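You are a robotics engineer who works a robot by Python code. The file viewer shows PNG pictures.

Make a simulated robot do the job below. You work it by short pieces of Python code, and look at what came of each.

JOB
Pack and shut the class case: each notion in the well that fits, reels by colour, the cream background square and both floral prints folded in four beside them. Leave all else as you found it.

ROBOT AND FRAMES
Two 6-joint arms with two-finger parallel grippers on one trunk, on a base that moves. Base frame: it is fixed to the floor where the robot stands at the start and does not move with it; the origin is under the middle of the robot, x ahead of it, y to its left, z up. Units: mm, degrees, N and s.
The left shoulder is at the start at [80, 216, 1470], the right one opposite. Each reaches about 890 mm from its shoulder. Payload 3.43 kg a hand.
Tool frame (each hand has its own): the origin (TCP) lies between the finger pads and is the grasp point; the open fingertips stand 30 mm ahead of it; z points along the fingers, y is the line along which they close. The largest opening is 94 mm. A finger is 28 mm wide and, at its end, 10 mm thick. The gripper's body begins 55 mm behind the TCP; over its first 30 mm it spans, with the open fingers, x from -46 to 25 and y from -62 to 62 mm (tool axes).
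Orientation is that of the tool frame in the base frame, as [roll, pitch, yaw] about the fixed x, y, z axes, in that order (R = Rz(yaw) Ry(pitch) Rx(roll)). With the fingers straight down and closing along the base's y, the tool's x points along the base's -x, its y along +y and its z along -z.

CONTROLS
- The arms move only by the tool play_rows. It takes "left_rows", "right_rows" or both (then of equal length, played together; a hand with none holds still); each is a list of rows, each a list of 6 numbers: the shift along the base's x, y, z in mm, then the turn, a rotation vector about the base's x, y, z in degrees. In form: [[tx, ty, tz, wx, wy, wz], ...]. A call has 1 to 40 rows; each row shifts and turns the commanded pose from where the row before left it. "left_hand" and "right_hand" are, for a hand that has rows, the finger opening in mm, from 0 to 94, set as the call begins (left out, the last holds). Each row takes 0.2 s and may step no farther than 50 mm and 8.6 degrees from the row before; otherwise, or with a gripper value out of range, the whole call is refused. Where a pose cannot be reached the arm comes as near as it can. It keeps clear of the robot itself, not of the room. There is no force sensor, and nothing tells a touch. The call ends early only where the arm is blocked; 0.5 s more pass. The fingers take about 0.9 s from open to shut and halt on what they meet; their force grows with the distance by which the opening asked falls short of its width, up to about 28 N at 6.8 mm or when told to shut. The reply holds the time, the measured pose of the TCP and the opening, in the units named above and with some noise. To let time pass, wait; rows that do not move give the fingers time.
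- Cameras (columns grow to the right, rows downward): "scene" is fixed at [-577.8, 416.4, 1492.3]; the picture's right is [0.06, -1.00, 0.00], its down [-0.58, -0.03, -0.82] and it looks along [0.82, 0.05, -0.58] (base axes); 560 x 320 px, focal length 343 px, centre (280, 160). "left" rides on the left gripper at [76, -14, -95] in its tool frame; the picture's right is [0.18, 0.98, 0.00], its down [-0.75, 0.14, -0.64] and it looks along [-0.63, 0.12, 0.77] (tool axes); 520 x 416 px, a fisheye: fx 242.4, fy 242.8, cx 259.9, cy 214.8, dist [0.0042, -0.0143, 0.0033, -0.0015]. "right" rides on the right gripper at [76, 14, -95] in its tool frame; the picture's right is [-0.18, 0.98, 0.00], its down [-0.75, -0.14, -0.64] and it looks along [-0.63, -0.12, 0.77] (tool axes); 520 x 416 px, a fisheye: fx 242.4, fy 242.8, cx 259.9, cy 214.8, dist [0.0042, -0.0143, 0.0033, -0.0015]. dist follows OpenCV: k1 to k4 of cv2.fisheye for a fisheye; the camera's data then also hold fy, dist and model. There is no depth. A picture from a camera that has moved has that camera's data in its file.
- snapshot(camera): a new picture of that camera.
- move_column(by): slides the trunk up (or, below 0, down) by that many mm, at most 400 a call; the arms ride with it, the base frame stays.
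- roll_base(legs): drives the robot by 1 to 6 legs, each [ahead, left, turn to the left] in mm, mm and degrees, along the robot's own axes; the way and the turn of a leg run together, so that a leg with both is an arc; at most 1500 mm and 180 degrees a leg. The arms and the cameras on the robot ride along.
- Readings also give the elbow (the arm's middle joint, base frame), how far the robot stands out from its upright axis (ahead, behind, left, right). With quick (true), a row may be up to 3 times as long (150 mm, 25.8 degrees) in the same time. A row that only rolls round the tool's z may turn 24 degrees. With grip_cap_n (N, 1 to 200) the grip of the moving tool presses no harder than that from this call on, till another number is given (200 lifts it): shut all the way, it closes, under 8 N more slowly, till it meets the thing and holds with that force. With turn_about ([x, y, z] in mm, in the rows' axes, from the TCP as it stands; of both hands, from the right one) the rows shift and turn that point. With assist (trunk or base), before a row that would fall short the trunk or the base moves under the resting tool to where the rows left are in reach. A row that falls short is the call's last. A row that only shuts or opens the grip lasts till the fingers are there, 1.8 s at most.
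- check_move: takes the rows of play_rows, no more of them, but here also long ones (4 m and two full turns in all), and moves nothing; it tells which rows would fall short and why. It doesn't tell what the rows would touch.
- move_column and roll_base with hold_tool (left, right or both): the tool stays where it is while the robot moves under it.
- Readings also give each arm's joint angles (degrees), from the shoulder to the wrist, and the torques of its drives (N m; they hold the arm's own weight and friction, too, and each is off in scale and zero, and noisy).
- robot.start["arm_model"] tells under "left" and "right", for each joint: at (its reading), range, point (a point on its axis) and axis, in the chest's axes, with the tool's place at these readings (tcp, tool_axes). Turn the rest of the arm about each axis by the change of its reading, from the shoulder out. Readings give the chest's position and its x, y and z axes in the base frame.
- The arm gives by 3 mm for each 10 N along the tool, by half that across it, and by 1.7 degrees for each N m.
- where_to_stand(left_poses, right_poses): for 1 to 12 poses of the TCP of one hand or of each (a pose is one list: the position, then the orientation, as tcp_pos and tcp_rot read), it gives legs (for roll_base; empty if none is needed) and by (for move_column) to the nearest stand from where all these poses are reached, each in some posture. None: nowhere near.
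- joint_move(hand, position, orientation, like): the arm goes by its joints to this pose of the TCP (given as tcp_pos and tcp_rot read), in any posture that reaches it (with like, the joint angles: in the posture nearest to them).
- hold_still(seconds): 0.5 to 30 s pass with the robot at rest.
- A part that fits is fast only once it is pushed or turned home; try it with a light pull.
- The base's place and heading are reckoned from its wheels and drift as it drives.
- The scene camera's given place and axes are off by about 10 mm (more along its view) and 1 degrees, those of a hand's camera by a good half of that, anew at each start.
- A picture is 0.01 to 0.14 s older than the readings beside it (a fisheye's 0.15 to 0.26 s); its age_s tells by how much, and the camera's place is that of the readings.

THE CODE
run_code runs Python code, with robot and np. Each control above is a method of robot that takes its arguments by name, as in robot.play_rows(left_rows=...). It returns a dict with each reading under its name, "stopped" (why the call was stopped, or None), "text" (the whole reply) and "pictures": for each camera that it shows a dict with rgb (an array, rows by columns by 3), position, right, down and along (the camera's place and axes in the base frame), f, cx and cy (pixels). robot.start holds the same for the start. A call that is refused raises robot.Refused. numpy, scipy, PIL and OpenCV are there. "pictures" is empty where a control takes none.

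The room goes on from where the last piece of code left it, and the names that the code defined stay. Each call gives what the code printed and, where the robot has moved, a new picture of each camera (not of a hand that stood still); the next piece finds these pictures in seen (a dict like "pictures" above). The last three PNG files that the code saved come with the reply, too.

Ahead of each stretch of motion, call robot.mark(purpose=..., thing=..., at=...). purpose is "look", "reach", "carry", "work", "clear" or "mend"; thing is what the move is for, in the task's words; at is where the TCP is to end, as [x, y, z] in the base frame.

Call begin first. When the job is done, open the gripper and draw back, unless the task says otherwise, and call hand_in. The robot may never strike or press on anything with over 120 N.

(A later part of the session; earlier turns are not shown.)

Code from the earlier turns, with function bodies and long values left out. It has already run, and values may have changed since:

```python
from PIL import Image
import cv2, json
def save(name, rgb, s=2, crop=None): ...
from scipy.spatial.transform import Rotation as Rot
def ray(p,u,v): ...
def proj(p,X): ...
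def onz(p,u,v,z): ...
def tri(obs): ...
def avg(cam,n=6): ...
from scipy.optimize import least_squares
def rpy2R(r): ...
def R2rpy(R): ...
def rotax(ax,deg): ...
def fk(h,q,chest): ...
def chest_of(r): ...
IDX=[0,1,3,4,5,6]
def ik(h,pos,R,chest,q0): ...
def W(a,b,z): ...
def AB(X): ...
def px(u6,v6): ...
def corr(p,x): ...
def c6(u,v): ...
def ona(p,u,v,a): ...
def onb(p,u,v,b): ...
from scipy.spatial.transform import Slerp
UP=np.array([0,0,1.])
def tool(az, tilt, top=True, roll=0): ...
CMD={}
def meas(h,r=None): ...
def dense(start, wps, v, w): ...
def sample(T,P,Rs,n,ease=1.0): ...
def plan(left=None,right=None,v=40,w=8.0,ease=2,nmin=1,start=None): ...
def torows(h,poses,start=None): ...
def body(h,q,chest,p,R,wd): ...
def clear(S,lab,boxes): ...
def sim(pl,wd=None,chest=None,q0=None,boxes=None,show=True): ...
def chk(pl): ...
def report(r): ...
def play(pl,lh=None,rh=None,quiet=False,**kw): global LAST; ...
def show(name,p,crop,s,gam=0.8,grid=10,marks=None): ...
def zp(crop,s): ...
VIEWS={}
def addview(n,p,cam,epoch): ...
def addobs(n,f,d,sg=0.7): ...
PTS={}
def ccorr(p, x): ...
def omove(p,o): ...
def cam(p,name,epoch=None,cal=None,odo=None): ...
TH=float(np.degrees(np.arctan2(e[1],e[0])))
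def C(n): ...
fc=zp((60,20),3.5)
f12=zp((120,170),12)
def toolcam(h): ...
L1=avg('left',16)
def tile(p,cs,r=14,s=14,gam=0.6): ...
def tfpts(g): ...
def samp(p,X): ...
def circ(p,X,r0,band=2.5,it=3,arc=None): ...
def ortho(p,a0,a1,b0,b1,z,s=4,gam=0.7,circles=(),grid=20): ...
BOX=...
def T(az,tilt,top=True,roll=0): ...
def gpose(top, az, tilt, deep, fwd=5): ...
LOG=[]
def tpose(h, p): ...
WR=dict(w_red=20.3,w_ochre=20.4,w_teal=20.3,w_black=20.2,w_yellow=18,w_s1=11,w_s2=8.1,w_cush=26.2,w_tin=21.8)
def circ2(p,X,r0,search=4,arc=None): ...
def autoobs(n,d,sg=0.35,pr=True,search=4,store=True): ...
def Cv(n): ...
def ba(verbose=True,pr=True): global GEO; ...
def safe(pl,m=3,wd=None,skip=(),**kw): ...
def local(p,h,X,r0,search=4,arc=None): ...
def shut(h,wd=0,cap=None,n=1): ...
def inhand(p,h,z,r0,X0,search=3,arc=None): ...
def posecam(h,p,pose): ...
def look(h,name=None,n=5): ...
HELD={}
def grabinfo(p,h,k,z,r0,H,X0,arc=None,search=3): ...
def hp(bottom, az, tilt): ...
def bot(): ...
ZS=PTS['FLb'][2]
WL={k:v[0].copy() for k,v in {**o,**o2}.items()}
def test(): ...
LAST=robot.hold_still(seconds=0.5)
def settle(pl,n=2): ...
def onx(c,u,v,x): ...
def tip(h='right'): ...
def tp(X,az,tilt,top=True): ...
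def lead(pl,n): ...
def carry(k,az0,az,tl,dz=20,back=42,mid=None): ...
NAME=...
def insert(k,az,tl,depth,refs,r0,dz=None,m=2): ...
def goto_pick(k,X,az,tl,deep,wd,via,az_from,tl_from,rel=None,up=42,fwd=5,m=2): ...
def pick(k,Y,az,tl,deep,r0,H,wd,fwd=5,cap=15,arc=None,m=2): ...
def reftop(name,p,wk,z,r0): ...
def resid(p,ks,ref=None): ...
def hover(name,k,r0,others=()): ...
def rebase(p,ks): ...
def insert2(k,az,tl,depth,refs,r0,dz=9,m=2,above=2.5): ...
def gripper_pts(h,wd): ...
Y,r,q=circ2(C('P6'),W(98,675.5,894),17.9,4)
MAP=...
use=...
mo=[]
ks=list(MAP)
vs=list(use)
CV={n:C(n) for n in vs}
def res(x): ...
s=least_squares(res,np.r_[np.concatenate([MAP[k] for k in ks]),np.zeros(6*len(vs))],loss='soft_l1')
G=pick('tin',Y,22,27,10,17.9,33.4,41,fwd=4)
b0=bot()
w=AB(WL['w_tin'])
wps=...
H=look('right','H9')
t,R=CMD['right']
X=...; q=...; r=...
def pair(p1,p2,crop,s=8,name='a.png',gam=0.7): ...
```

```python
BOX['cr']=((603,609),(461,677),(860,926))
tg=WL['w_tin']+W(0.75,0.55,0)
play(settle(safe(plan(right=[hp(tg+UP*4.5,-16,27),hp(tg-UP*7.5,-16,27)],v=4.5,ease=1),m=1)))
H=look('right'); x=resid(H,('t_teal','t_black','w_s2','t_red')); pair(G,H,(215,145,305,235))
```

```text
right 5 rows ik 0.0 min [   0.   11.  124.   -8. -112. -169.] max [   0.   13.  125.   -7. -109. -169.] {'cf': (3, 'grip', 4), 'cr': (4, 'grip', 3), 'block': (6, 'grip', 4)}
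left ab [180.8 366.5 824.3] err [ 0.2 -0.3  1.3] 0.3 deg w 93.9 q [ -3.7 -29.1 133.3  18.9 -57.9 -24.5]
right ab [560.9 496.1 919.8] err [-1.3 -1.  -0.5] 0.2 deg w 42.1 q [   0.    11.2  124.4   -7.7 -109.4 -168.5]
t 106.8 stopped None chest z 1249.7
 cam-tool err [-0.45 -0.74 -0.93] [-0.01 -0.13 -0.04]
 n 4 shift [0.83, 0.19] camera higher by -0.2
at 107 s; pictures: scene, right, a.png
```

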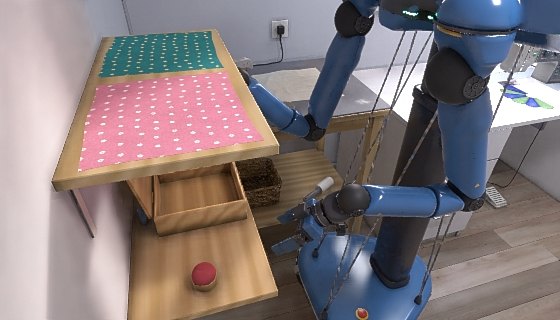

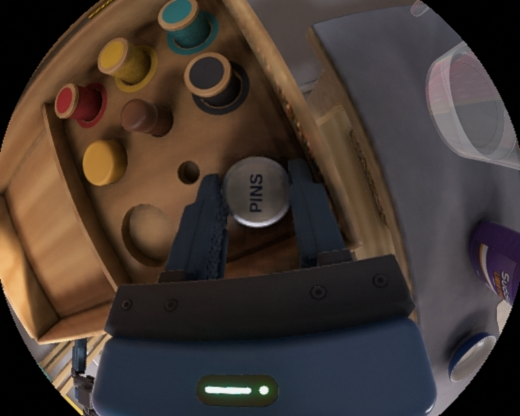

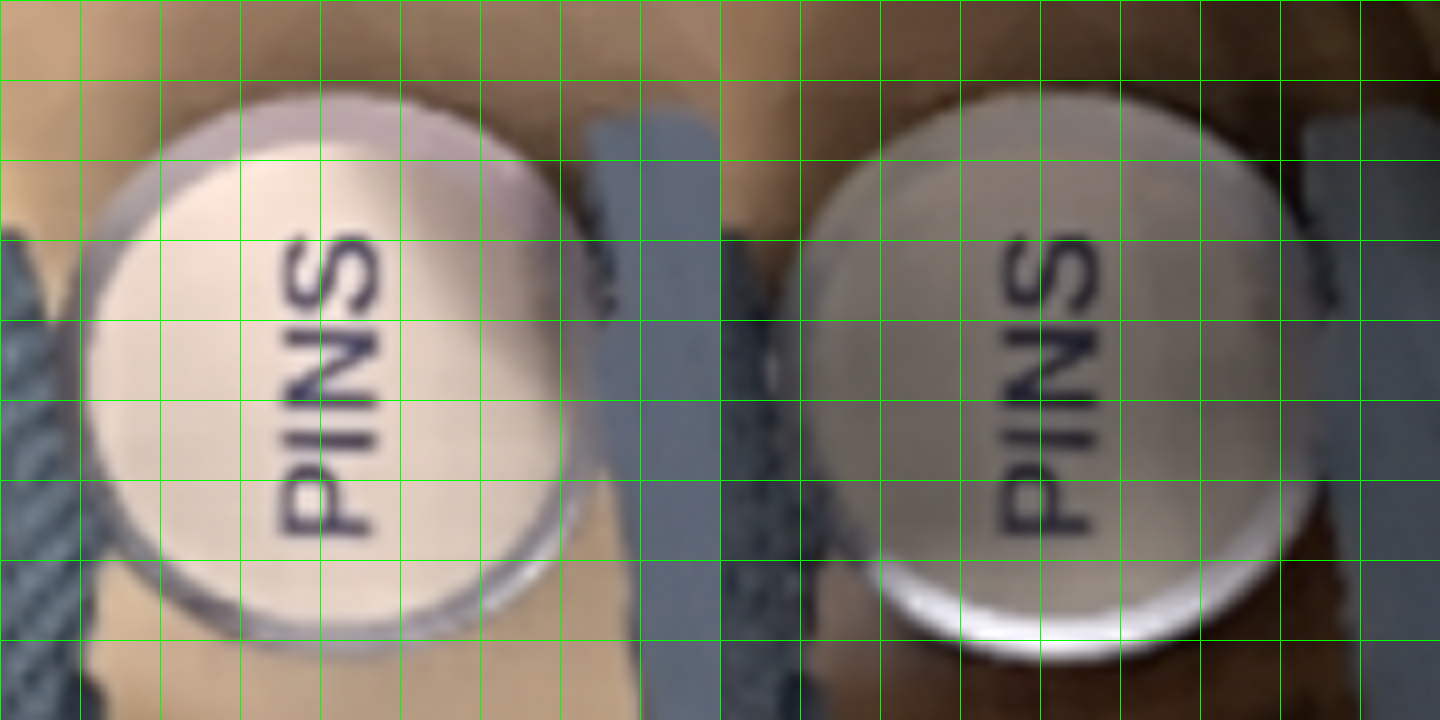

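```python
print([onb(C('L1'),*fc(*uv),563.5) for uv in [(1186,300),(1187,349)]], onb(C('L1'),*fc(1187,436),600))
Gy=[l for l in LOG]; 
goto_pick('cush',W(66,589,884),15,26,8,66,[tp(W(500,515,952),-12,37),tp(W(170,560,948),10,38)],-16,29,rel=46,up=36,fwd=4,m=1)
P=look('right','P7'); Y,r,q=circ2(C('P7'),W(66,589,884),25.3,4); print(AB(Y),r,q)
show('a.png',P,(180,110,340,270),7)
show('b.png',L1,(370,95,430,155),14)
```

```text
[array([ 70. , 563.5, 862. ]), array([ 70.7, 563.5, 884.4])] [ 63.  600.  907.1]
right 16 rows ik 0.0 min [ -45.   11.   55.  -20. -110. -169.] max [   0.   53.  131.   -8.  -85. -151.] {'cf': (4, 'grip', 0), 'cr': (3, 'grip', 0), 'block': (11, 'grip', 0)}
left ab [180.8 366.3 824.3] err [ 0.2 -0.4  1.3] 0.2 deg w 93.9 q [ -3.7 -29.1 133.3  18.9 -57.9 -24.5]
right ab [ 68.8 578.3 938.4] err [ 0.4 -1.8 -0.6] 0.2 deg w 65.6 q [ -45.4   52.8   55.3  -12.7  -85.5 -151.5]
t 112.4 stopped None chest z 1248.6
 cam-tool err [-0.23 -1.08 -0.23] [-0.14 -0.09  0.07]
[ 64.2 590.3 884. ] 25.824050847151586 0.07364912082908326
at 112 s; pictures: scene, right, a.png, b.png
```

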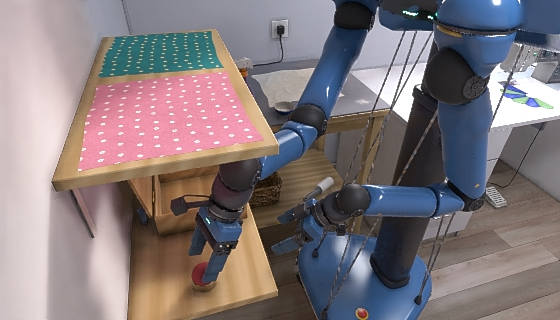

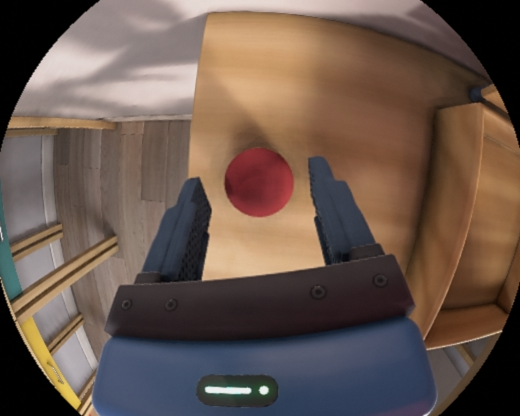

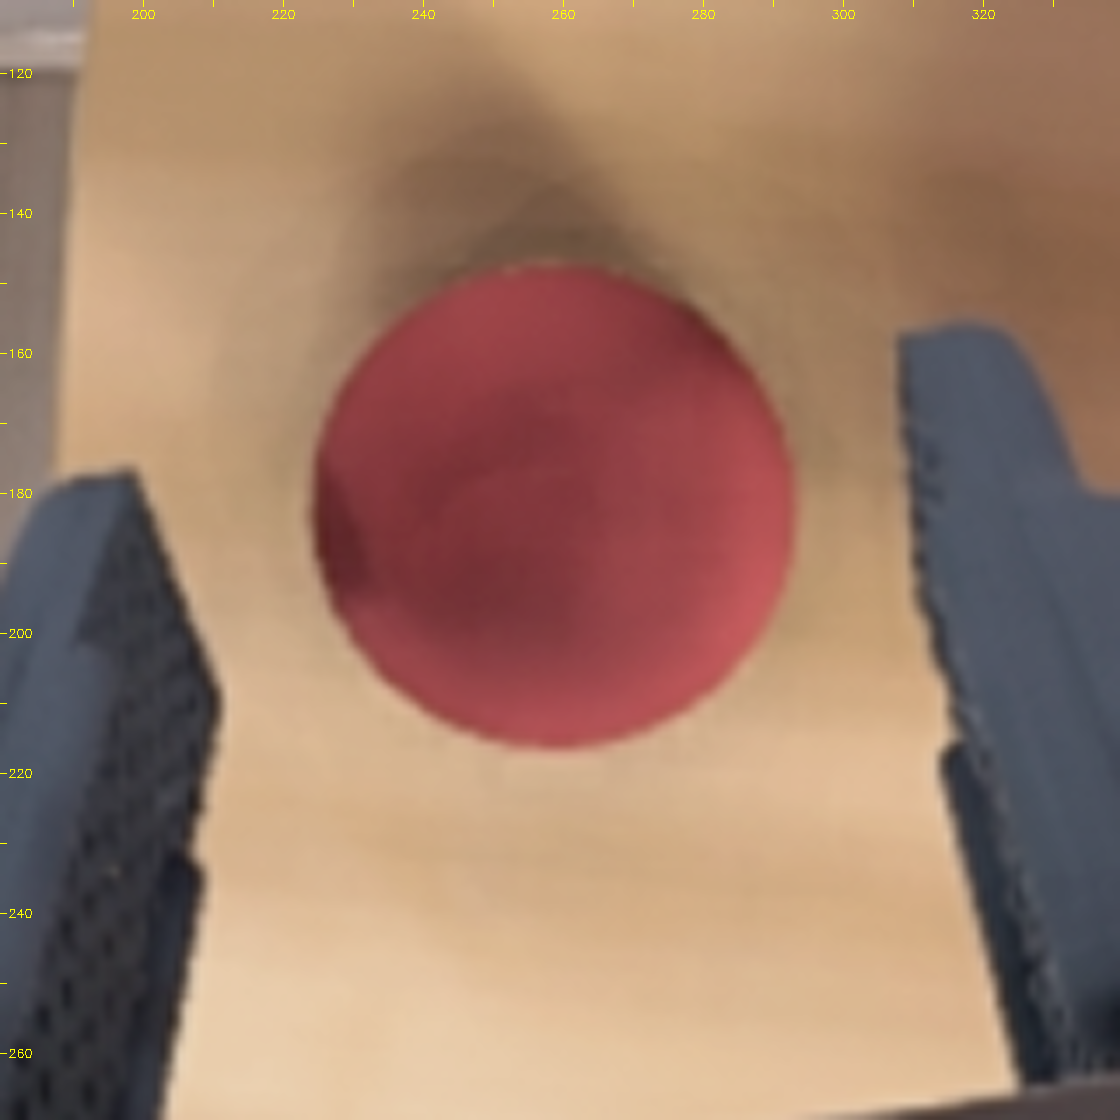

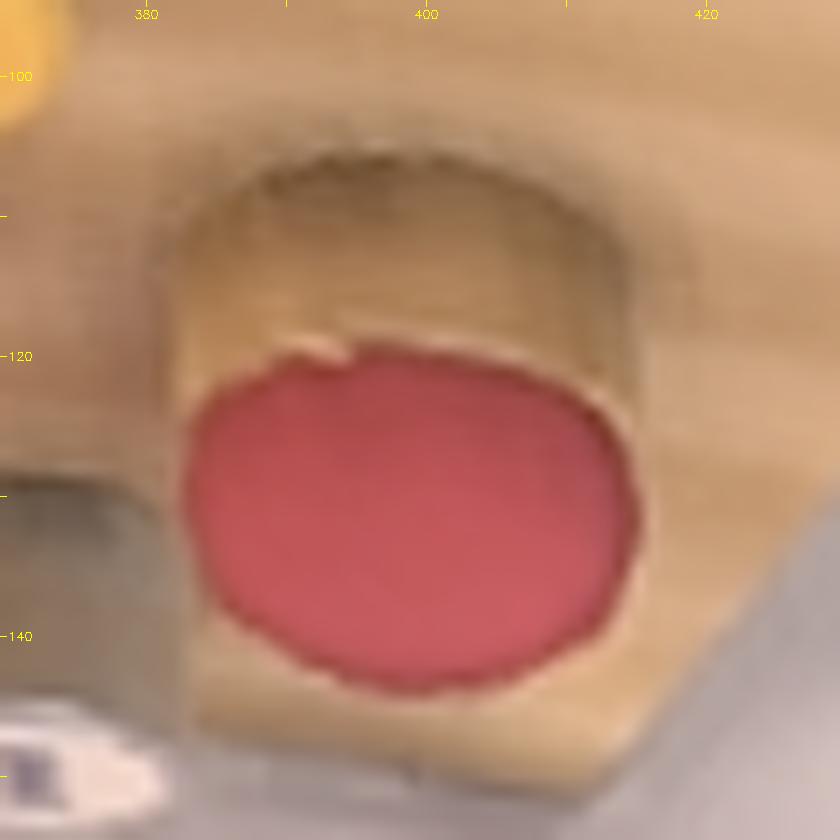

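```python
Y,r,q=circ2(C('P7'),W(64.5,590,888),25.3,3); print(AB(Y),r,q)
G=pick('cush',Y,15,26,12.5,25.3,888-ZS,50,fwd=5)
BOX['div']=((418,426.5),(461,674),(860,899)); BOX['block']=((426,602),(467,670),(860,880))
for k in MAP: WL[k]=MAP[k]+W(0.8,0.3,0)
b0=bot(); w=AB(WL['w_cush'])
wps=[hp(b0+UP*20+W(2,-2,0),15,28)+(18,),hp(W(110,570,908),12,35),hp(W(165,550,938),8,41),hp(W(330,520,937),0,41),hp(W(410,514,925),-3,35),hp(W(w[0]-12,w[1],910),-3,30),hp(W(w[0],w[1],896),-3,26)+(14,),hp(W(w[0],w[1],884),-3,26)+(8,)]
robot.mark(purpose='carry',thing=NAME['cush'],at=list(hp(WL['w_cush']-UP*6,-3,26)[0]))
play(settle(safe(plan(right=wps,v=42,w=6),m=2)))
H=look('right','H10'); t,R=CMD['right']; X=t+R@HELD['top']; inhand(H,'right',X[2],25.3,X,1.5)
x=resid(H,('t_red','t_teal','t_black','w_s2'))
Image.fromarray(ortho(C('H10'),410,630,450,700,877.7,circles=[(WL['w_tin'],22.3),(WL['w_s2'],8.2),(WL['w_cush'],26.5)],s=4)).save('b.png')
pair(G,H,(205,140,315,245),7)
```

```text
[ 64.5 590.9 888. ] 25.240855842904832 0.0759794541098131
right 5 rows ik 0.0 min [ -45.   53.   49.  -13.  -85. -151.] max [ -45.   53.   54.  -13.  -79. -150.] {'lower': (9, 'grip', 4)}
 cam-tool err [-0.41 -1.72 -0.1 ] [-0.01 -0.04  0.1 ]
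 top [ 64.5  589.78 888.  ] r 25.42 q 0.16 in tool [ 0.04 -0.25 16.11]
width 50.2
right 16 rows ik 0.0 min [ -46.   14.   51.  -23. -112. -170.] max [ -12.   52.  126.   -7.  -80. -150.] {'lower': (13, 'grip', 0), 'div': (5, 'grip', 14), 'block': (13, 'grip', 15)}
left ab [180.7 366.5 824.2] err [ 0.1 -0.3  1.2] 0.2 deg w 93.9 q [ -3.7 -29.1 133.3  18.9 -57.9 -24.5]
right ab [466.7 502.2 924.5] err [ 0.4 -1.7 -1.3] 0.2 deg w 50.2 q [ -11.4   13.7  122.4   -6.4 -110.5 -169.4]
t 119.1 stopped None chest z 1248.6
 cam-tool err [-0.52  0.31 -1.25] [0.11 0.19 0.05]
 top [466.52 510.84 911.35] r 25.54 q 0.22 in tool [-0.05 -0.17 16.07]
 n 3 shift [1.92, -0.92] camera higher by -0.1
at 119 s; pictures: scene, right, b.png, a.png
```

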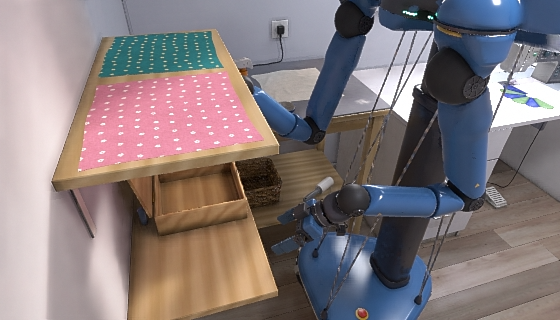

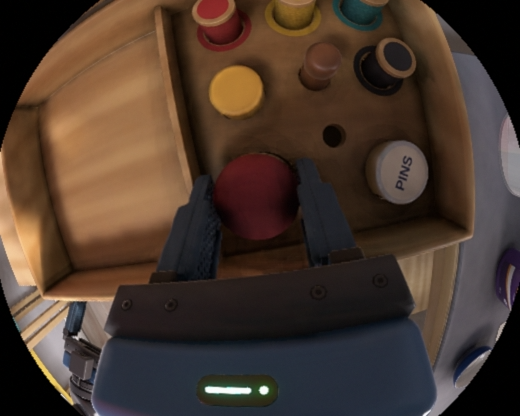

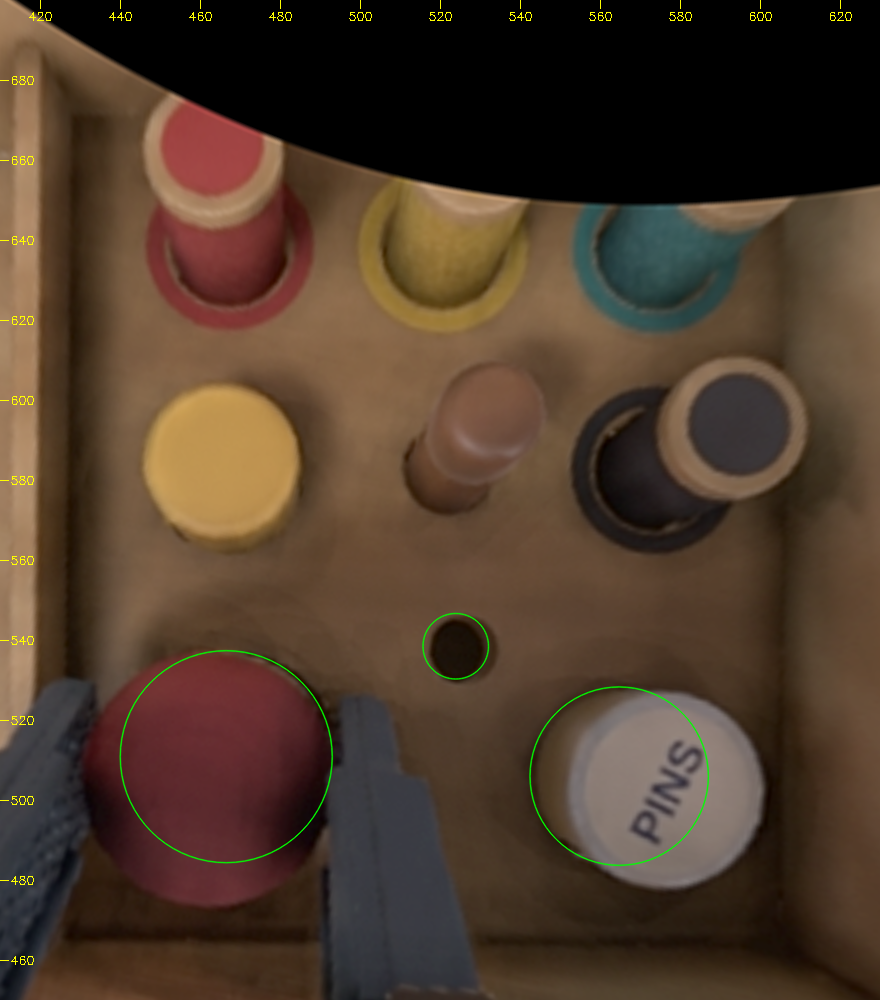

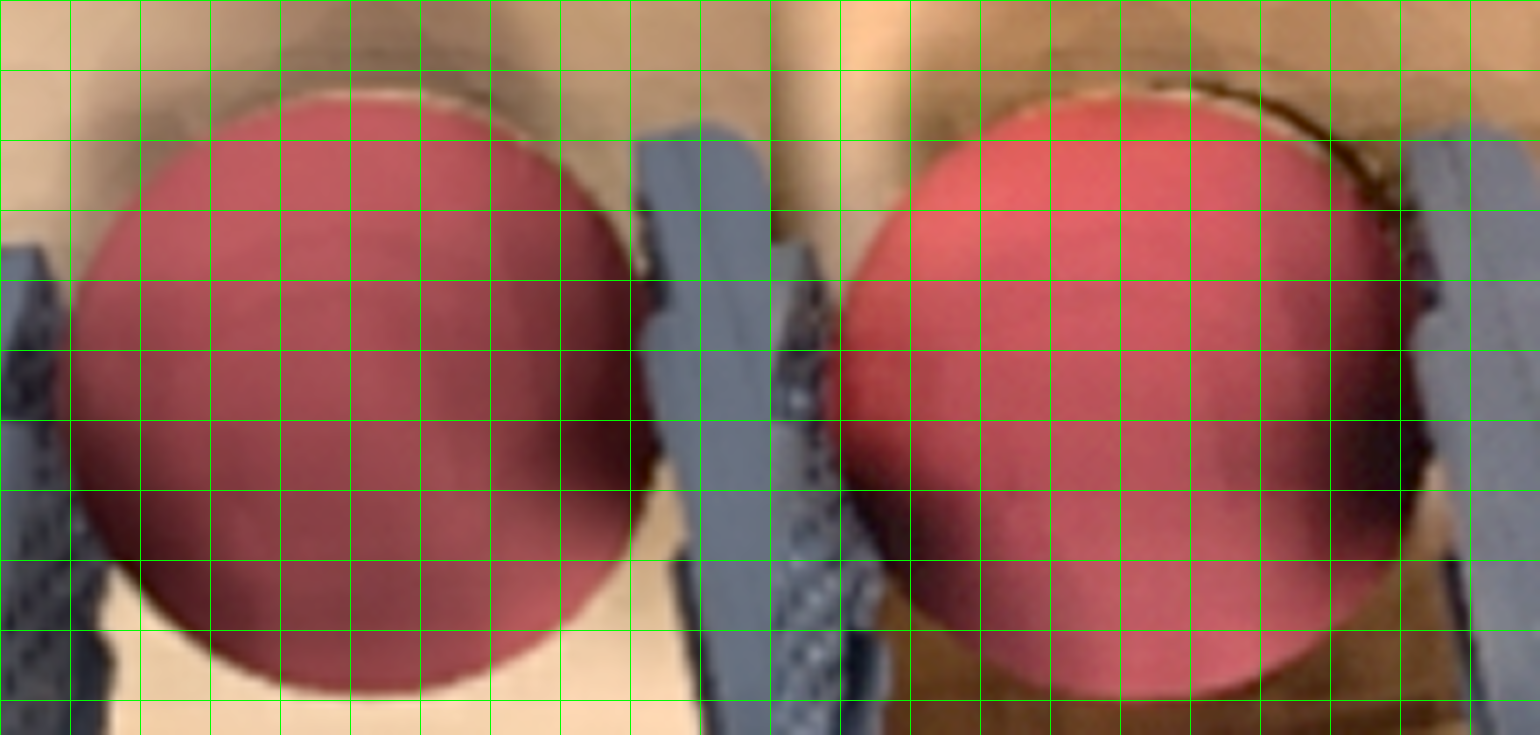

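```python
def radial(p,X,angs,r0,r1):
    for a in angs:
        rr=np.arange(r0,r1+.01,0.4); d=np.array([np.cos(np.radians(a+TH)),np.sin(np.radians(a+TH)),0])
        I=samp(p,X+rr[:,None]*d); print(a,' '.join('%.1f:%d'%(r,v) for r,v in zip(rr,I[:,1])))
Xw=WL['w_cush']+W(1.92,-0.92,0); print('well'); radial(C('H10'),Xw,(45,60,75,85),24,28.5)
for k in ('t_red','t_black','w_s2'):
    X,r,q=circ2(C('H10'),WL[k],WR[k]); print(k,AB(X-WL[k]),round(r,2),round(q,2))
print('base'); Gc=cam(G,'right'); radial(Gc,W(64.5,589.78,881),(60,75,90,105,120),23,27.5)
print('w_cush in H9',AB(circ2(C('H9'),WL['w_cush'],26.5,3,arc=(0,270))[0]-MAP['w_cush']))
```

```text
well
45 24.0:26 24.4:29 24.8:27 25.2:19 25.6:9 26.0:4 26.4:8 26.8:17 27.2:25 27.6:28 28.0:29 28.4:29
60 24.0:26 24.4:33 24.8:38 25.2:36 25.6:28 26.0:16 26.4:10 26.8:14 27.2:25 27.6:33 28.0:38 28.4:39
75 24.0:22 24.4:24 24.8:29 25.2:38 25.6:47 26.0:44 26.4:30 26.8:23 27.2:24 27.6:27 28.0:29 28.4:28
85 24.0:20 24.4:20 24.8:21 25.2:24 25.6:29 26.0:33 26.4:34 26.8:33 27.2:32 27.6:31 28.0:31 28.4:31
t_red [ 1.8 -1.   0. ] 10.35 0.09
t_black [ 2.  -0.6  0. ] 10.41 0.04
w_s2 [ 2.1 -0.9  0. ] 8.53 0.07
base
60 23.0:34 23.4:34 23.8:32 24.2:30 24.6:31 25.0:39 25.4:50 25.8:57 26.2:60 26.6:61 27.0:63 27.4:65
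75 23.0:40 23.4:39 23.8:37 24.2:37 24.6:41 25.0:48 25.4:55 25.8:56 26.2:51 26.6:42 27.0:40 27.4:50
90 23.0:47 23.4:46 23.8:45 24.2:46 24.6:55 25.0:77 25.4:98 25.8:84 26.2:61 26.6:54 27.0:54 27.4:55
105 23.0:47 23.4:46 23.8:46 24.2:46 24.6:49 25.0:56 25.4:66 25.8:71 26.2:65 26.6:60 27.0:59 27.4:58
120 23.0:48 23.4:48 23.8:48 24.2:48 24.6:49 25.0:52 25.4:56 25.8:55 26.2:55 26.6:57 27.0:61 27.4:65
w_cush in H9 [0.6 0.7 0. ]
at 119 s; pictures: none, as the robot has not moved
```

```python
tg=WL['w_cush']+W(1.9,-0.9,0); tg[2]=873.3
play(settle(safe(plan(right=[hp(tg+UP*9.5,-3,26),hp(tg,-3,26)],v=4,ease=1),m=1)))
H=look('right'); x=resid(H,('t_black','w_s2','t_red')); pair(G,H,(205,140,315,245),7)
```

```text
right 4 rows ik 0.0 min [ -11.   13.  122.   -7. -111. -170.] max [ -11.   14.  122.   -6. -109. -169.] {'cf': (13, 'grip', 2), 'div': (6, 'grip', 0), 'block': (2, 'grip', 3)}
left ab [180.7 366.4 824.3] err [ 0.2 -0.4  1.3] 0.2 deg w 93.9 q [ -3.7 -29.1 133.3  18.9 -57.9 -24.5]
right ab [469.9 502.4 913.5] err [ 1.7 -0.6 -1.6] 0.3 deg w 50.2 q [ -11.1   12.4  121.8   -6.1 -108.6 -169.5]
t 120.5 stopped None chest z 1248.6
 cam-tool err [-0.52 -0.92 -0.45] [0.14 0.23 0.07]
 n 3 shift [1.64, -0.99] camera higher by 0.2
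at 121 s; pictures: scene, right, a.png
```

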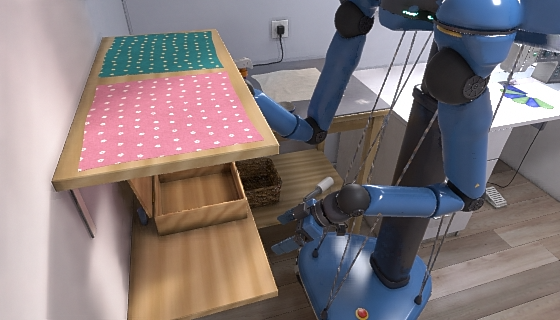

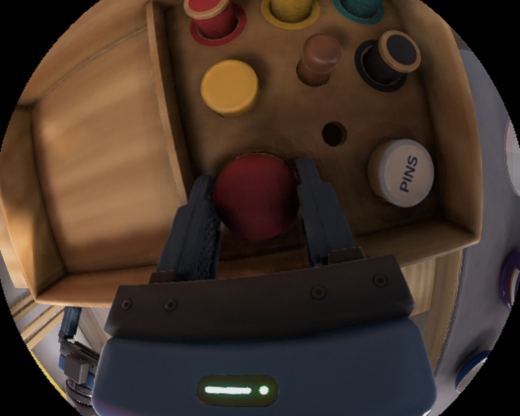

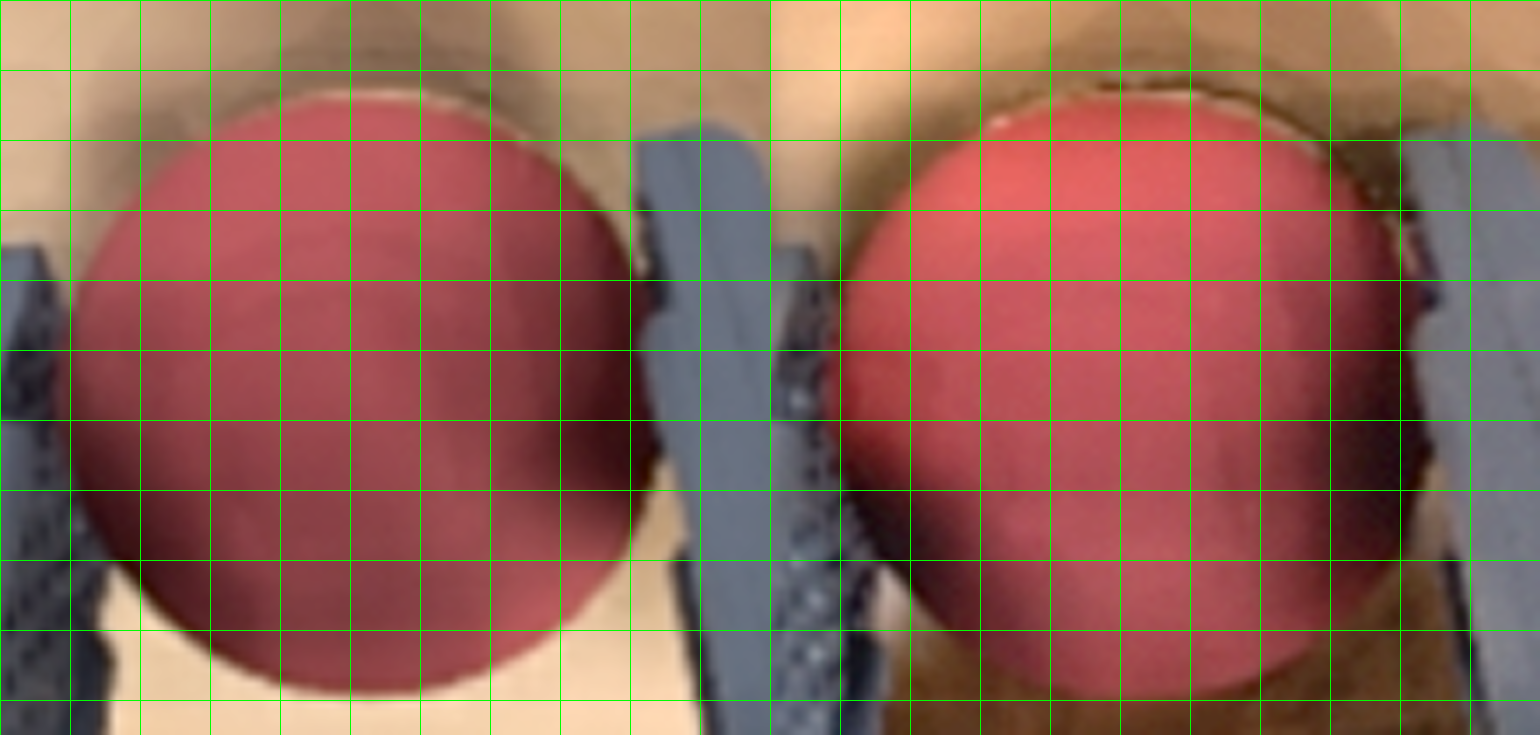

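```python
show('a.png',VIEWS['P6'][0],(380,140,520,280),9,gam=0.55)
show('b.png',VIEWS['P3'][0],(310,0,520,180),6,gam=0.7)
f=zp((120,20),3.5)
for a in (219.5,221.5):
    print(a,'P2 back',[ona(C('P2'),*f(*uv),a) for uv in [(752,608),(1000,375),(1245,125)]],'front',[ona(C('P2'),*f(*uv),a) for uv in [(765,633),(1050,452),(1333,262)]])
f=zp((120,0),3.5); print('R3',[ona(C('R3'),*f(*uv),220.5) for uv in [(875,190),(868,172),(940,10),(955,10)]])
print('wall foot',[AB(onz(C('P2'),*zp((120,20),3.5)(*uv),859)) for uv in [(10,612),(500,438),(1060,298)]],[AB(onz(C('P6'),*uv,859)) for uv in [(177,88),(300,107),(430,143)]])
```

```text
219.5 P2 back [array([219.5, 689. , 926.8]), array([ 219.5,  707.2, 1027.3]), array([ 219.5,  711.8, 1053.7])] front [array([219.5, 684.8, 932. ]), array([ 219.5,  701.9, 1030.3]), array([ 219.5,  706. , 1055.2])]
221.5 P2 back [array([221.5, 688.2, 916.7]), array([ 221.5,  707.5, 1024.1]), array([ 221.5,  712.5, 1052.3])] front [array([221.5, 683.6, 922.3]), array([ 221.5,  701.9, 1027.3]), array([ 221.5,  706.2, 1053.9])]
R3 [array([220.5, 685.9, 922.8]), array([220.5, 691.2, 921.5]), array([220.5, 699.3, 971.2]), array([220.5, 695.9, 975.8])]
wall foot [array([ 28.3, 746.6, 859. ]), array([183.8, 743.2, 859. ]), array([355.4, 743.8, 859. ])] [array([  3.6, 744.4, 859. ]), array([114.8, 744.7, 859. ]), array([244.3, 751.8, 859. ])]
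at 121 s; pictures: a.png, b.png
```

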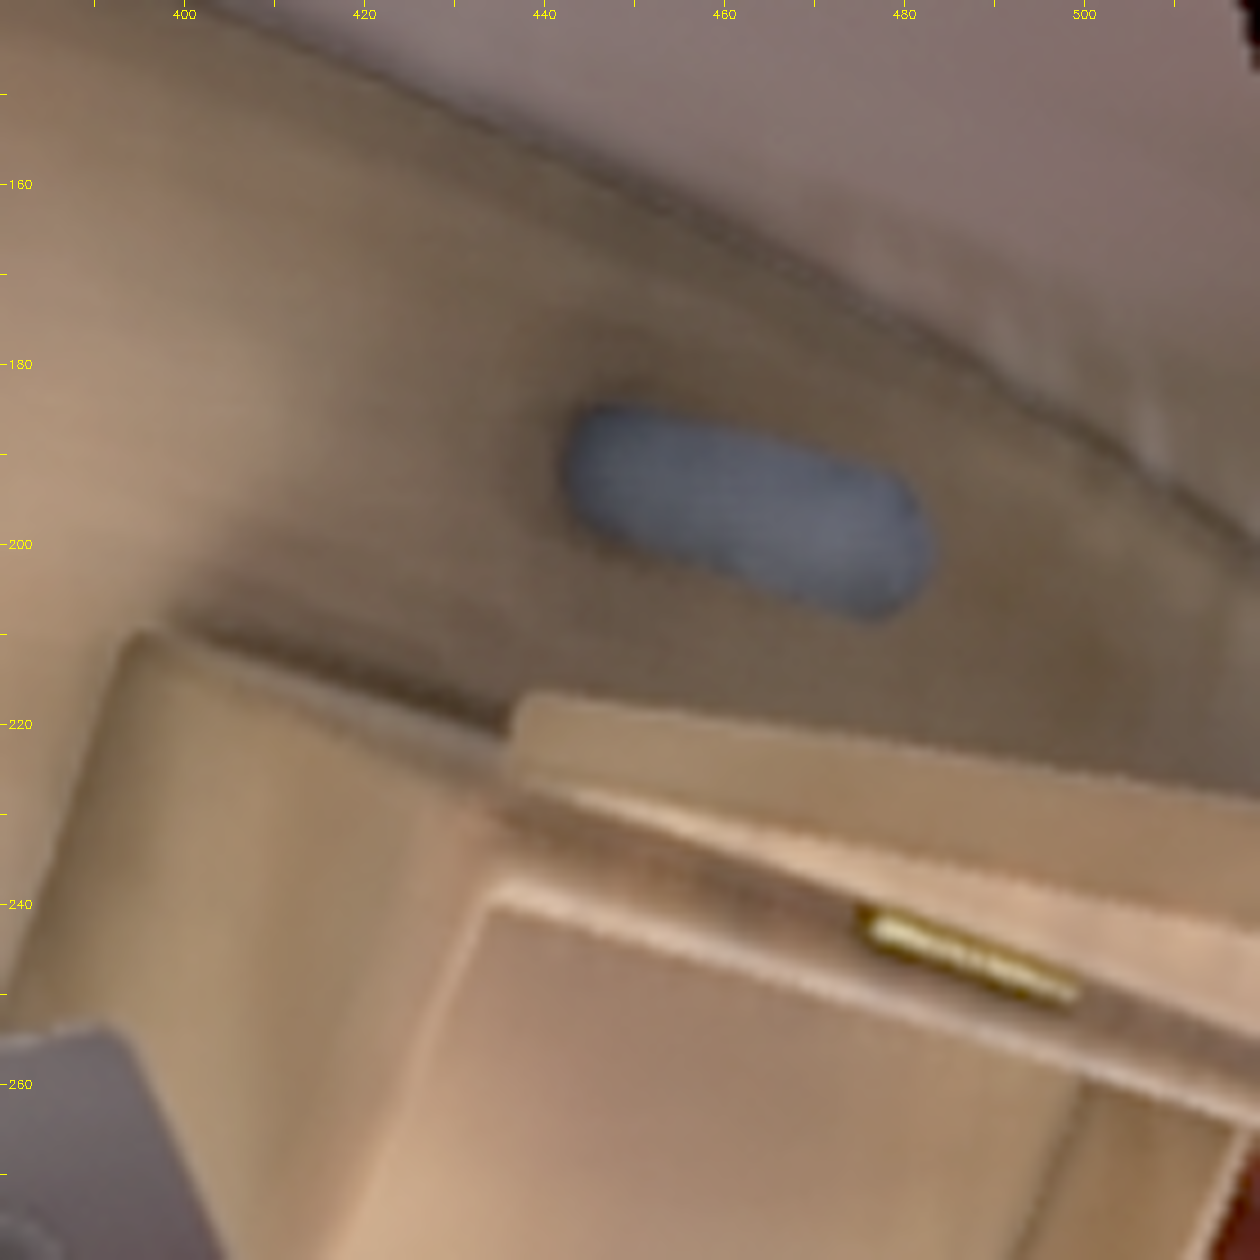

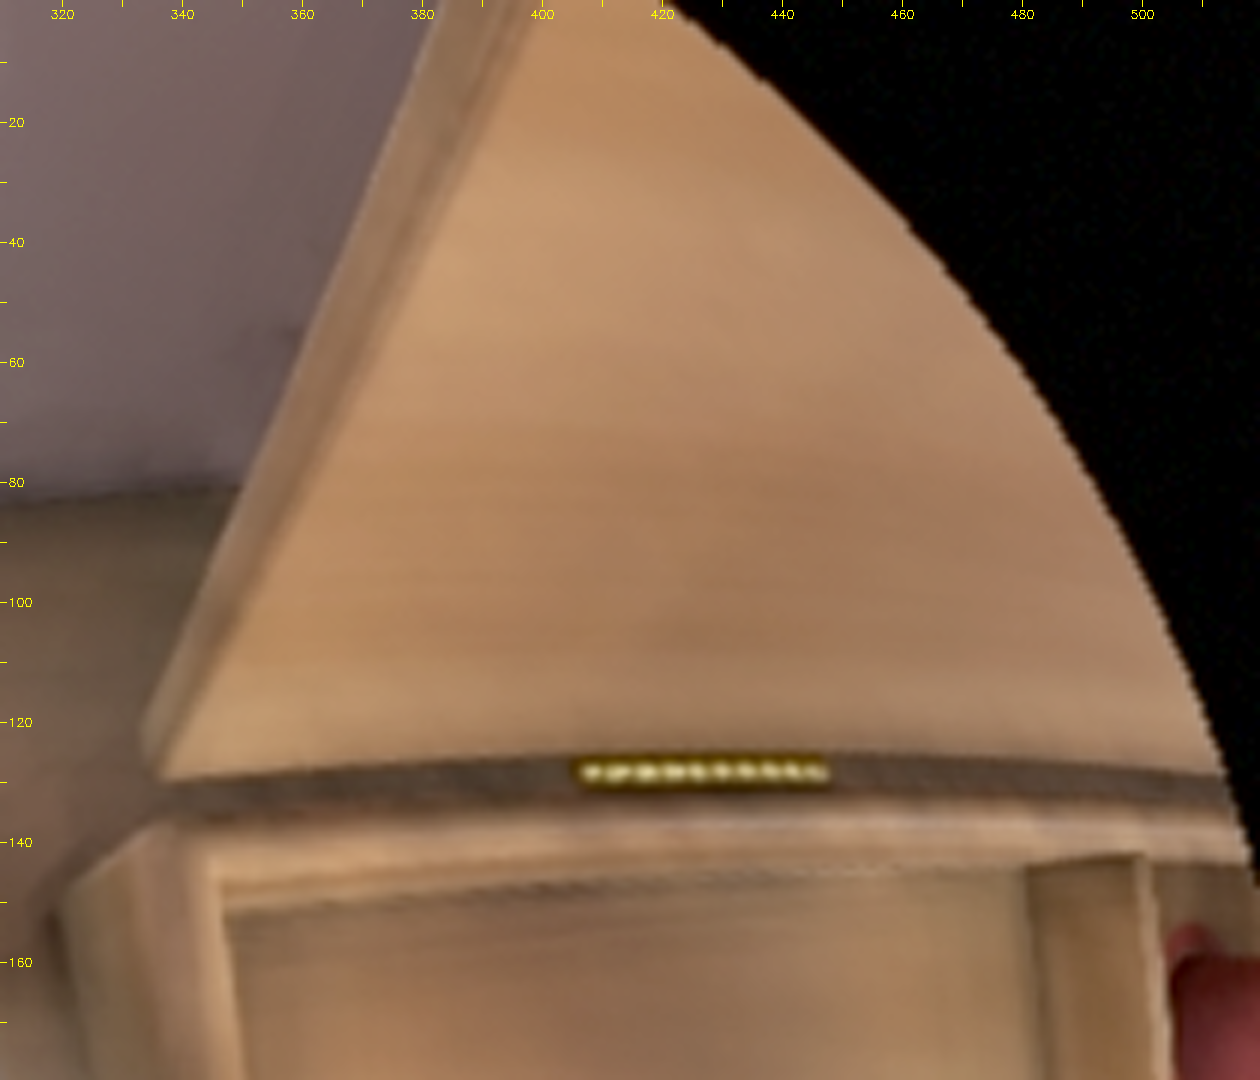

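```python
f6=zp((380,140),9); f3=zp((310,0),6); f2=zp((120,20),3.5); fr3=zp((120,0),3.5)
def tr(l): X,e=tri(l); return AB(X),e
print('lid inner foot',tr([(C('P6'),*f6(503,778)),(C('P3'),*f3(160,782)),(C('P2'),*f2(765,633)),(C('R3'),*fr3(875,190)),(C('R2'),*zp((50,20),3.2)(287,133))]))
print('hinge L end',tr([(C('P6'),*f6(862,922)),(C('P3'),*f3(575,772)),(C('P2'),*f2(1015,572)),(C('R3'),*fr3(1085,233)),(C('R2'),*zp((50,20),3.2)(426,94))]))
print('case inner top BL',tr([(C('P6'),*f6(500,897)),(C('P3'),*f3(220,883)),(C('P2'),*f2(805,680))]))
print('blue foot',tr([(C('P6'),*f6(600,470)),(C('S0'),*f12(293,630)),(C('P2'),*f2(886,447))]))
print('blue top',tr([(C('P6'),*f6(885,550)),(C('S0'),*f12(237,483))]))
for b in (712,):
    print([ona(C('P6'),*f6(*uv),282) for uv in [(885,550),(880,478),(875,622),(600,470)]])
print('P6 lid',[ona(C('P6'),*f6(*uv),221) for uv in [(525,692),(503,778),(1255,798),(1255,935),(135,630)]])
print(AB(C('P6')['position']))
```

```text
lid inner foot (array([220.7, 683.8, 927.3]), [0.4, 2.9, 0.5, 2.0, 1.2])
hinge L end (array([273.8, 681.4, 925.2]), [0.7, 2.1, 0.4, 1.4, 0.3])
case inner top BL (array([227.7, 673.5, 924. ]), [0.5, 1.5, 1.5])
blue foot (array([279.8, 713.1, 861.5]), [2.2, 1.5, 0.7])
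blue top (array([267.2, 712.1, 918.4]), [0.5, 0.5])
[array([282. , 713.2, 905.7]), array([282. , 719.8, 902.4]), array([282. , 706.3, 907. ]), array([282. , 712.8, 855.7])]
P6 lid [array([221. , 690.1, 926.5]), array([221. , 683.5, 927.2]), array([221. , 702.2, 996.4]), array([221. , 695.9, 999.4]), array([221. , 680.2, 861.7])]
[ 106.1  698.5 1064.3]
at 121 s; pictures: none, as the robot has not moved
```

```python
HB,HZ=681.4,925.5
def lidf(th):
    t=np.radians(th); return W(0,-np.cos(t),np.sin(t)),W(0,np.sin(t),np.cos(t))
def lidpose(th,r=150,phi=0,psi=0,ov=12,off=0,back=0):
    u,m=lidf(th); a=W(1,0,0); ph,ps=np.radians(phi),np.radians(psi)
    z=a*np.cos(ph)*np.cos(ps)+m*np.sin(ph)-u*np.cos(ph)*np.sin(ps); x=a*np.sin(ps)+u*np.cos(ps)
    R=np.column_stack([x,np.cross(z,x),z]); Cc=W(220.7+ov,HB,HZ)+r*u+(5.2+off)*m
    return Cc-(20+back)*z,R
def lidarc(th):
    return dict(phi=np.interp(th,[8,40,80,100],[-8,-3,3,19]),psi=np.interp(th,[8,40,100],[35,28,8]))
def lidboxes(th):
    for k in [k for k in BOX if k.startswith('lid')]: del BOX[k]
    u,m=lidf(th); u=AB(u);m=AB(m); n=12
    for i in range(n):
        P_=np.array([np.array([0,HB,HZ])+u*r+m*t for r in (2+i*216/n,2+(i+1)*216/n) for t in (2,8.5)])
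        BOX['lid%d'%i]=((220.7,608),(P_[:,1].min(),P_[:,1].max()),(P_[:,2].min(),P_[:,2].max()))
BOX['wall']=((-900,1400),(743.5,900),(0,2400)); BOX['cb']=((220,608),(673,679.5),(860,925))
NL={k:v for k,v in BOX.items() if not k.startswith('lid')}
ch=chest_of(LAST); q=np.array([9,20,0,80,80,-80,60.])
for th in (100,90,80,60,40,20,8):
    p,R=lidpose(th,**lidarc(th)); q,e=ik('left',p,R,ch,q); S,lab=body('left',q,ch,p,R,18)
    print(th,AB(p),q[IDX].round(),round(e,1),{k:v for k,v in clear(S,lab,NL).items() if v[0]<40})
print(LAST['left_joint angles'])
```

```text
100 [ 214.   706.6 1076. ] [  8.  47.  65.  76. -85. 121.] 0.0 {'upper': (9, 'grip'), 'wall': (4, 'grip')}
90 [ 213.5  682.8 1079.4] [  9.  47.  66.  79. -92. 111.] 0.0 {'upper': (2, 'grip'), 'wall': (24, 'grip')}
80 [ 213.4  658.6 1078.9] [  9.  47.  68.  79. -98. 103.] 0.0 {'upper': (-2, 'grip'), 'wall': (35, 'grip')}
60 [ 214.1  607.3 1064.3] [  9.  36.  89.  74. -99.  92.] 0.0 {'upper': (12, 'grip')}
40 [ 215.1  563.3 1032.7] [  9.  24. 105.  67. -94.  77.] 0.0 {}
20 [215.9 532.9 987.3] [  9.  11. 113.  65. -83.  56.] 0.0 {'cl': (33, 'grip')}
8 [216.5 522.7 955.9] [  9.   4. 113.  67. -74.  40.] 0.0 {'cf': (35, 'grip'), 'cl': (5, 'grip')}
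[-3.7, -29.1, 0.0, 133.3, 18.9, -57.9, -24.5]
at 121 s; pictures: none, as the robot has not moved
```

```python
def lidarc(th):
    return dict(r=130,phi=np.interp(th,[9,40,80,100],[-8,-3,3,16]),psi=np.interp(th,[9,35,75,100],[33,25,0,0]))
q=np.array([9,20,0,80,80,-80,60.])
for th in (100,95,90,80,70,60,50,40,20,9):
    p,R=lidpose(th,**lidarc(th)); q,e=ik('left',p,R,ch,q); S,lab=body('left',q,ch,p,R,20)
    print(th,AB(p),q[IDX].round(),round(e,1),{k:v for k,v in clear(S,lab,NL).items() if v[0]<40})
pL,RL=CMD['left']; pre=lidpose(100,back=60,**lidarc(100))
print(np.degrees(AB(Rot.from_matrix(pre[1]@RL.T).as_rotvec())), AB(pL), AB(pre[0]))
def via(R0,R1,s): return Slerp([0,1],Rot.from_matrix([R0,R1]))(s).as_matrix()
# heading, tilt and roll of the left hand go over smoothly
z=AB(pre[1][:,2]); az1=np.degrees(np.arctan2(z[1],z[0]))-90; tl1=np.degrees(np.arccos(-z[2])); Rb=T(az1,tl1,False).T@pre[1]; ro1=np.degrees(Rot.from_matrix(Rb).as_rotvec())[2]; print(az1,tl1,ro1)
```

```text
100 [ 213.5  703.7 1053.6] [  9.  45.  59.  85. -83. 114.] 0.0 {'wall': (5, 'grip')}
95 [ 213.2  693.5 1054.9] [  9.  46.  58.  88. -86. 108.] 0.0 {'wall': (13, 'grip')}
90 [ 213.   683.3 1055.5] [  9.  46.  57.  90. -89. 103.] 0.0 {'wall': (22, 'grip')}
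80 [ 212.7  662.9 1054.2] [  9.  46.  55.  92. -96.  92.] 0.0 {'wall': (28, 'grip')}
70 [ 212.7  641.  1050.3] [ 10.  42.  64.  90. -97.  86.] 0.0 {}
60 [ 213.   619.3 1043.5] [ 10.  37.  75.  84. -98.  82.] 0.0 {}
50 [ 213.4  598.8 1032.9] [ 10.  32.  86.  79. -97.  77.] 0.0 {}
40 [ 214.2  580.1 1018.6] [ 10.  26.  96.  73. -94.  71.] 0.0 {}
20 [215.4 552.5 980.2] [  9.  14. 106.  68. -84.  52.] 0.0 {'cl': (25, 'grip')}
9 [216.1 543.6 955.4] [  9.   8. 108.  68. -76.  39.] 0.0 {'cl': (3, 'grip')}
[-124.4  -99.1   62.8] [180.6 366.8 823. ] [ 155.8  687.4 1056.5]
-74.23089981114839 87.25655093263562 170.3800022379322
at 121 s; pictures: none, as the robot has not moved
```

```python
_lp=lidpose
def lidpose(*a,**k):
    p,R=_lp(*a,**k); return p,R@rotax([0,0,1],180)
lidboxes(100); pre=lidpose(100,back=55,**lidarc(100))
left=[(W(170,372,930),T(-35,62,False)),(W(150,420,1020),T(-48,76,False,2)),(W(145,590,1050),T(-68,86,False,-5)),(pre[0]+W(-4,-25,0),pre[1]),pre]
t0=tip(); right=[tp(t0+UP*45,-3,31)+(16,),tp(W(460,490,965),-3,40)+(25,),tp(W(430,405,985),0,50)+(25,)]
pl=plan(left=left,right=right,v=42,w=6); 
# the right hand finishes early
pr=plan(right=right,v=42,w=6)['right']; pl['right']=pr+[pr[-1]]*(len(pl['left'])-len(pr))
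safe(pl,wd={'left':24,'right':55},m=1); sim(pl,show=True); chk(pl)
```

```text
left 15 rows ik 0.0 min [ -2. -29.  61.  22. -89. -65.] max [ 23.  45. 144.  87. -59. -27.] {}
right 15 rows ik 33.8 min [ -33.   -2.  122.  -26. -112. -170.] max [ -11.   15.  147.   -7. -100. -162.] {'cf': (14, 'grip', 0), 'div': (4, 'grip', 0), 'block': (6, 'grip', 0)}
Traceback (most recent call last):
  File "code56", line 11, in <module>
    safe(pl,wd={'left':24,'right':55},m=1); sim(pl,show=True); chk(pl)
    ~~~~^^^^^^^^^^^^^^^^^^^^^^^^^^^^^^^^^^
  File "code20", line 60, in safe
    assert emax<1.5,'out of reach'
           ^^^^^^^^
AssertionError: out of reach
at 121 s; pictures: none, as the robot has not moved
```

```python
right=[tp(t0+UP*45,-3,30)+(16,),tp(W(440,490,965),-3,36)+(25,),tp(W(385,408,965),0,40)+(25,)]
pl=plan(left=left,right=right,v=42,w=6); pr=plan(right=right,v=42,w=6)['right']; pl['right']=pr+[pr[-1]]*(len(pl['left'])-len(pr))
safe(pl,wd={'left':24,'right':55},m=1); sim(pl,show=True); chk(pl)
```

```text
left 15 rows ik 0.0 min [ -2. -29.  61.  22. -89. -65.] max [ 23.  45. 144.  87. -59. -27.] {}
right 15 rows ik 0.0 min [ -36.    4.  122.  -24. -114. -170.] max [ -11.   15.  146.   -7. -109. -161.] {'cf': (14, 'grip', 0), 'div': (4, 'grip', 0), 'block': (6, 'grip', 0)}
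left 15 rows ikerr 0.0 end [ 13.8  44.5  61.   86.8 -88.6 -64.7] 
   min [ -2. -29.  61.  22. -89. -65.] max [ 23.  45. 144.  87. -59. -27.] maxstep 13.0 
   {'lower': (23, 'grip', 1), 'wall': (-8, 'grip', 14), 'cf': (76, 'grip', 3), 'cl': (77, 'grip', 3), 'lid2': (74, 'grip', 12), 'lid3': (62, 'grip', 12), 'lid4': (54, 'grip', 13), 'lid5': (50, 'grip', 13), 'lid6': (49, 'grip', 13), 'lid7': (49, 'grip', 13), 'lid8': (49, 'grip', 13), 'lid9': (54, 'grip', 13), 'lid10': (64, 'grip', 13), 'lid11': (76, 'grip', 13)}
right 15 rows ikerr 0.0 end [ -36.2    3.9  145.7  -24.2 -113.4 -161.2] 
   min [ -36.    4.  122.  -24. -114. -170.] max [ -11.   15.  146.   -7. -109. -161.] maxstep 4.0 
   {'lower': (26, 'grip', 0), 'upper': (35, 'ball', 3), 'cf': (14, 'grip', 0), 'div': (6, 'grip', 0), 'block': (6, 'grip', 0)}
   arm-arm 156
every row is in reach
at 121 s; pictures: scene
```

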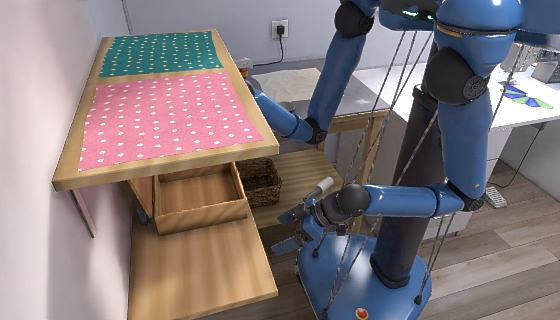

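```python
robot.mark(purpose='clear',thing='pincushion',at=list(right[-1][0])); shut('right',55)
robot.mark(purpose='reach',thing='case lid, to get at the blue notion behind it',at=list(lidpose(100,**lidarc(100))[0]))
play(settle(pl),lh=24)
PL=look('left','L2'); PR=look('right','R4')
u,m=lidf(100); edge=[np.array([W(220.7,HB,HZ)+u*r+m*t for r in np.linspace(2,217,12)]) for t in (2,8.5)]
show('a.png',Cv('L2'),(100,20,420,320),4,marks=edge)
Image.fromarray(ortho(C('R4'),400,630,450,700,878,s=4)).save('b.png')
```

```text
left ab [ 160.9  689.1 1058.3] err [0.3 0.3 2.1] 0.2 deg w 23.4 q [ 13.7  44.3  61.5  86.7 -88.2 -64.4]
right ab [385.4 386.6 987.1] err [ 0.4 -2.1 -0.9] 0.3 deg w 55.2 q [ -36.4    3.8  145.7  -24.3 -113.5 -160.7]
t 124.8 stopped None chest z 1248.6
 cam-tool err [-0.61 -0.7   0.75] [ 0.08 -0.03  0.21]
 cam-tool err [-1.34 -1.35 -0.48] [-0.3   0.06 -0.17]
at 125 s; pictures: scene, right, left, a.png, b.png
```

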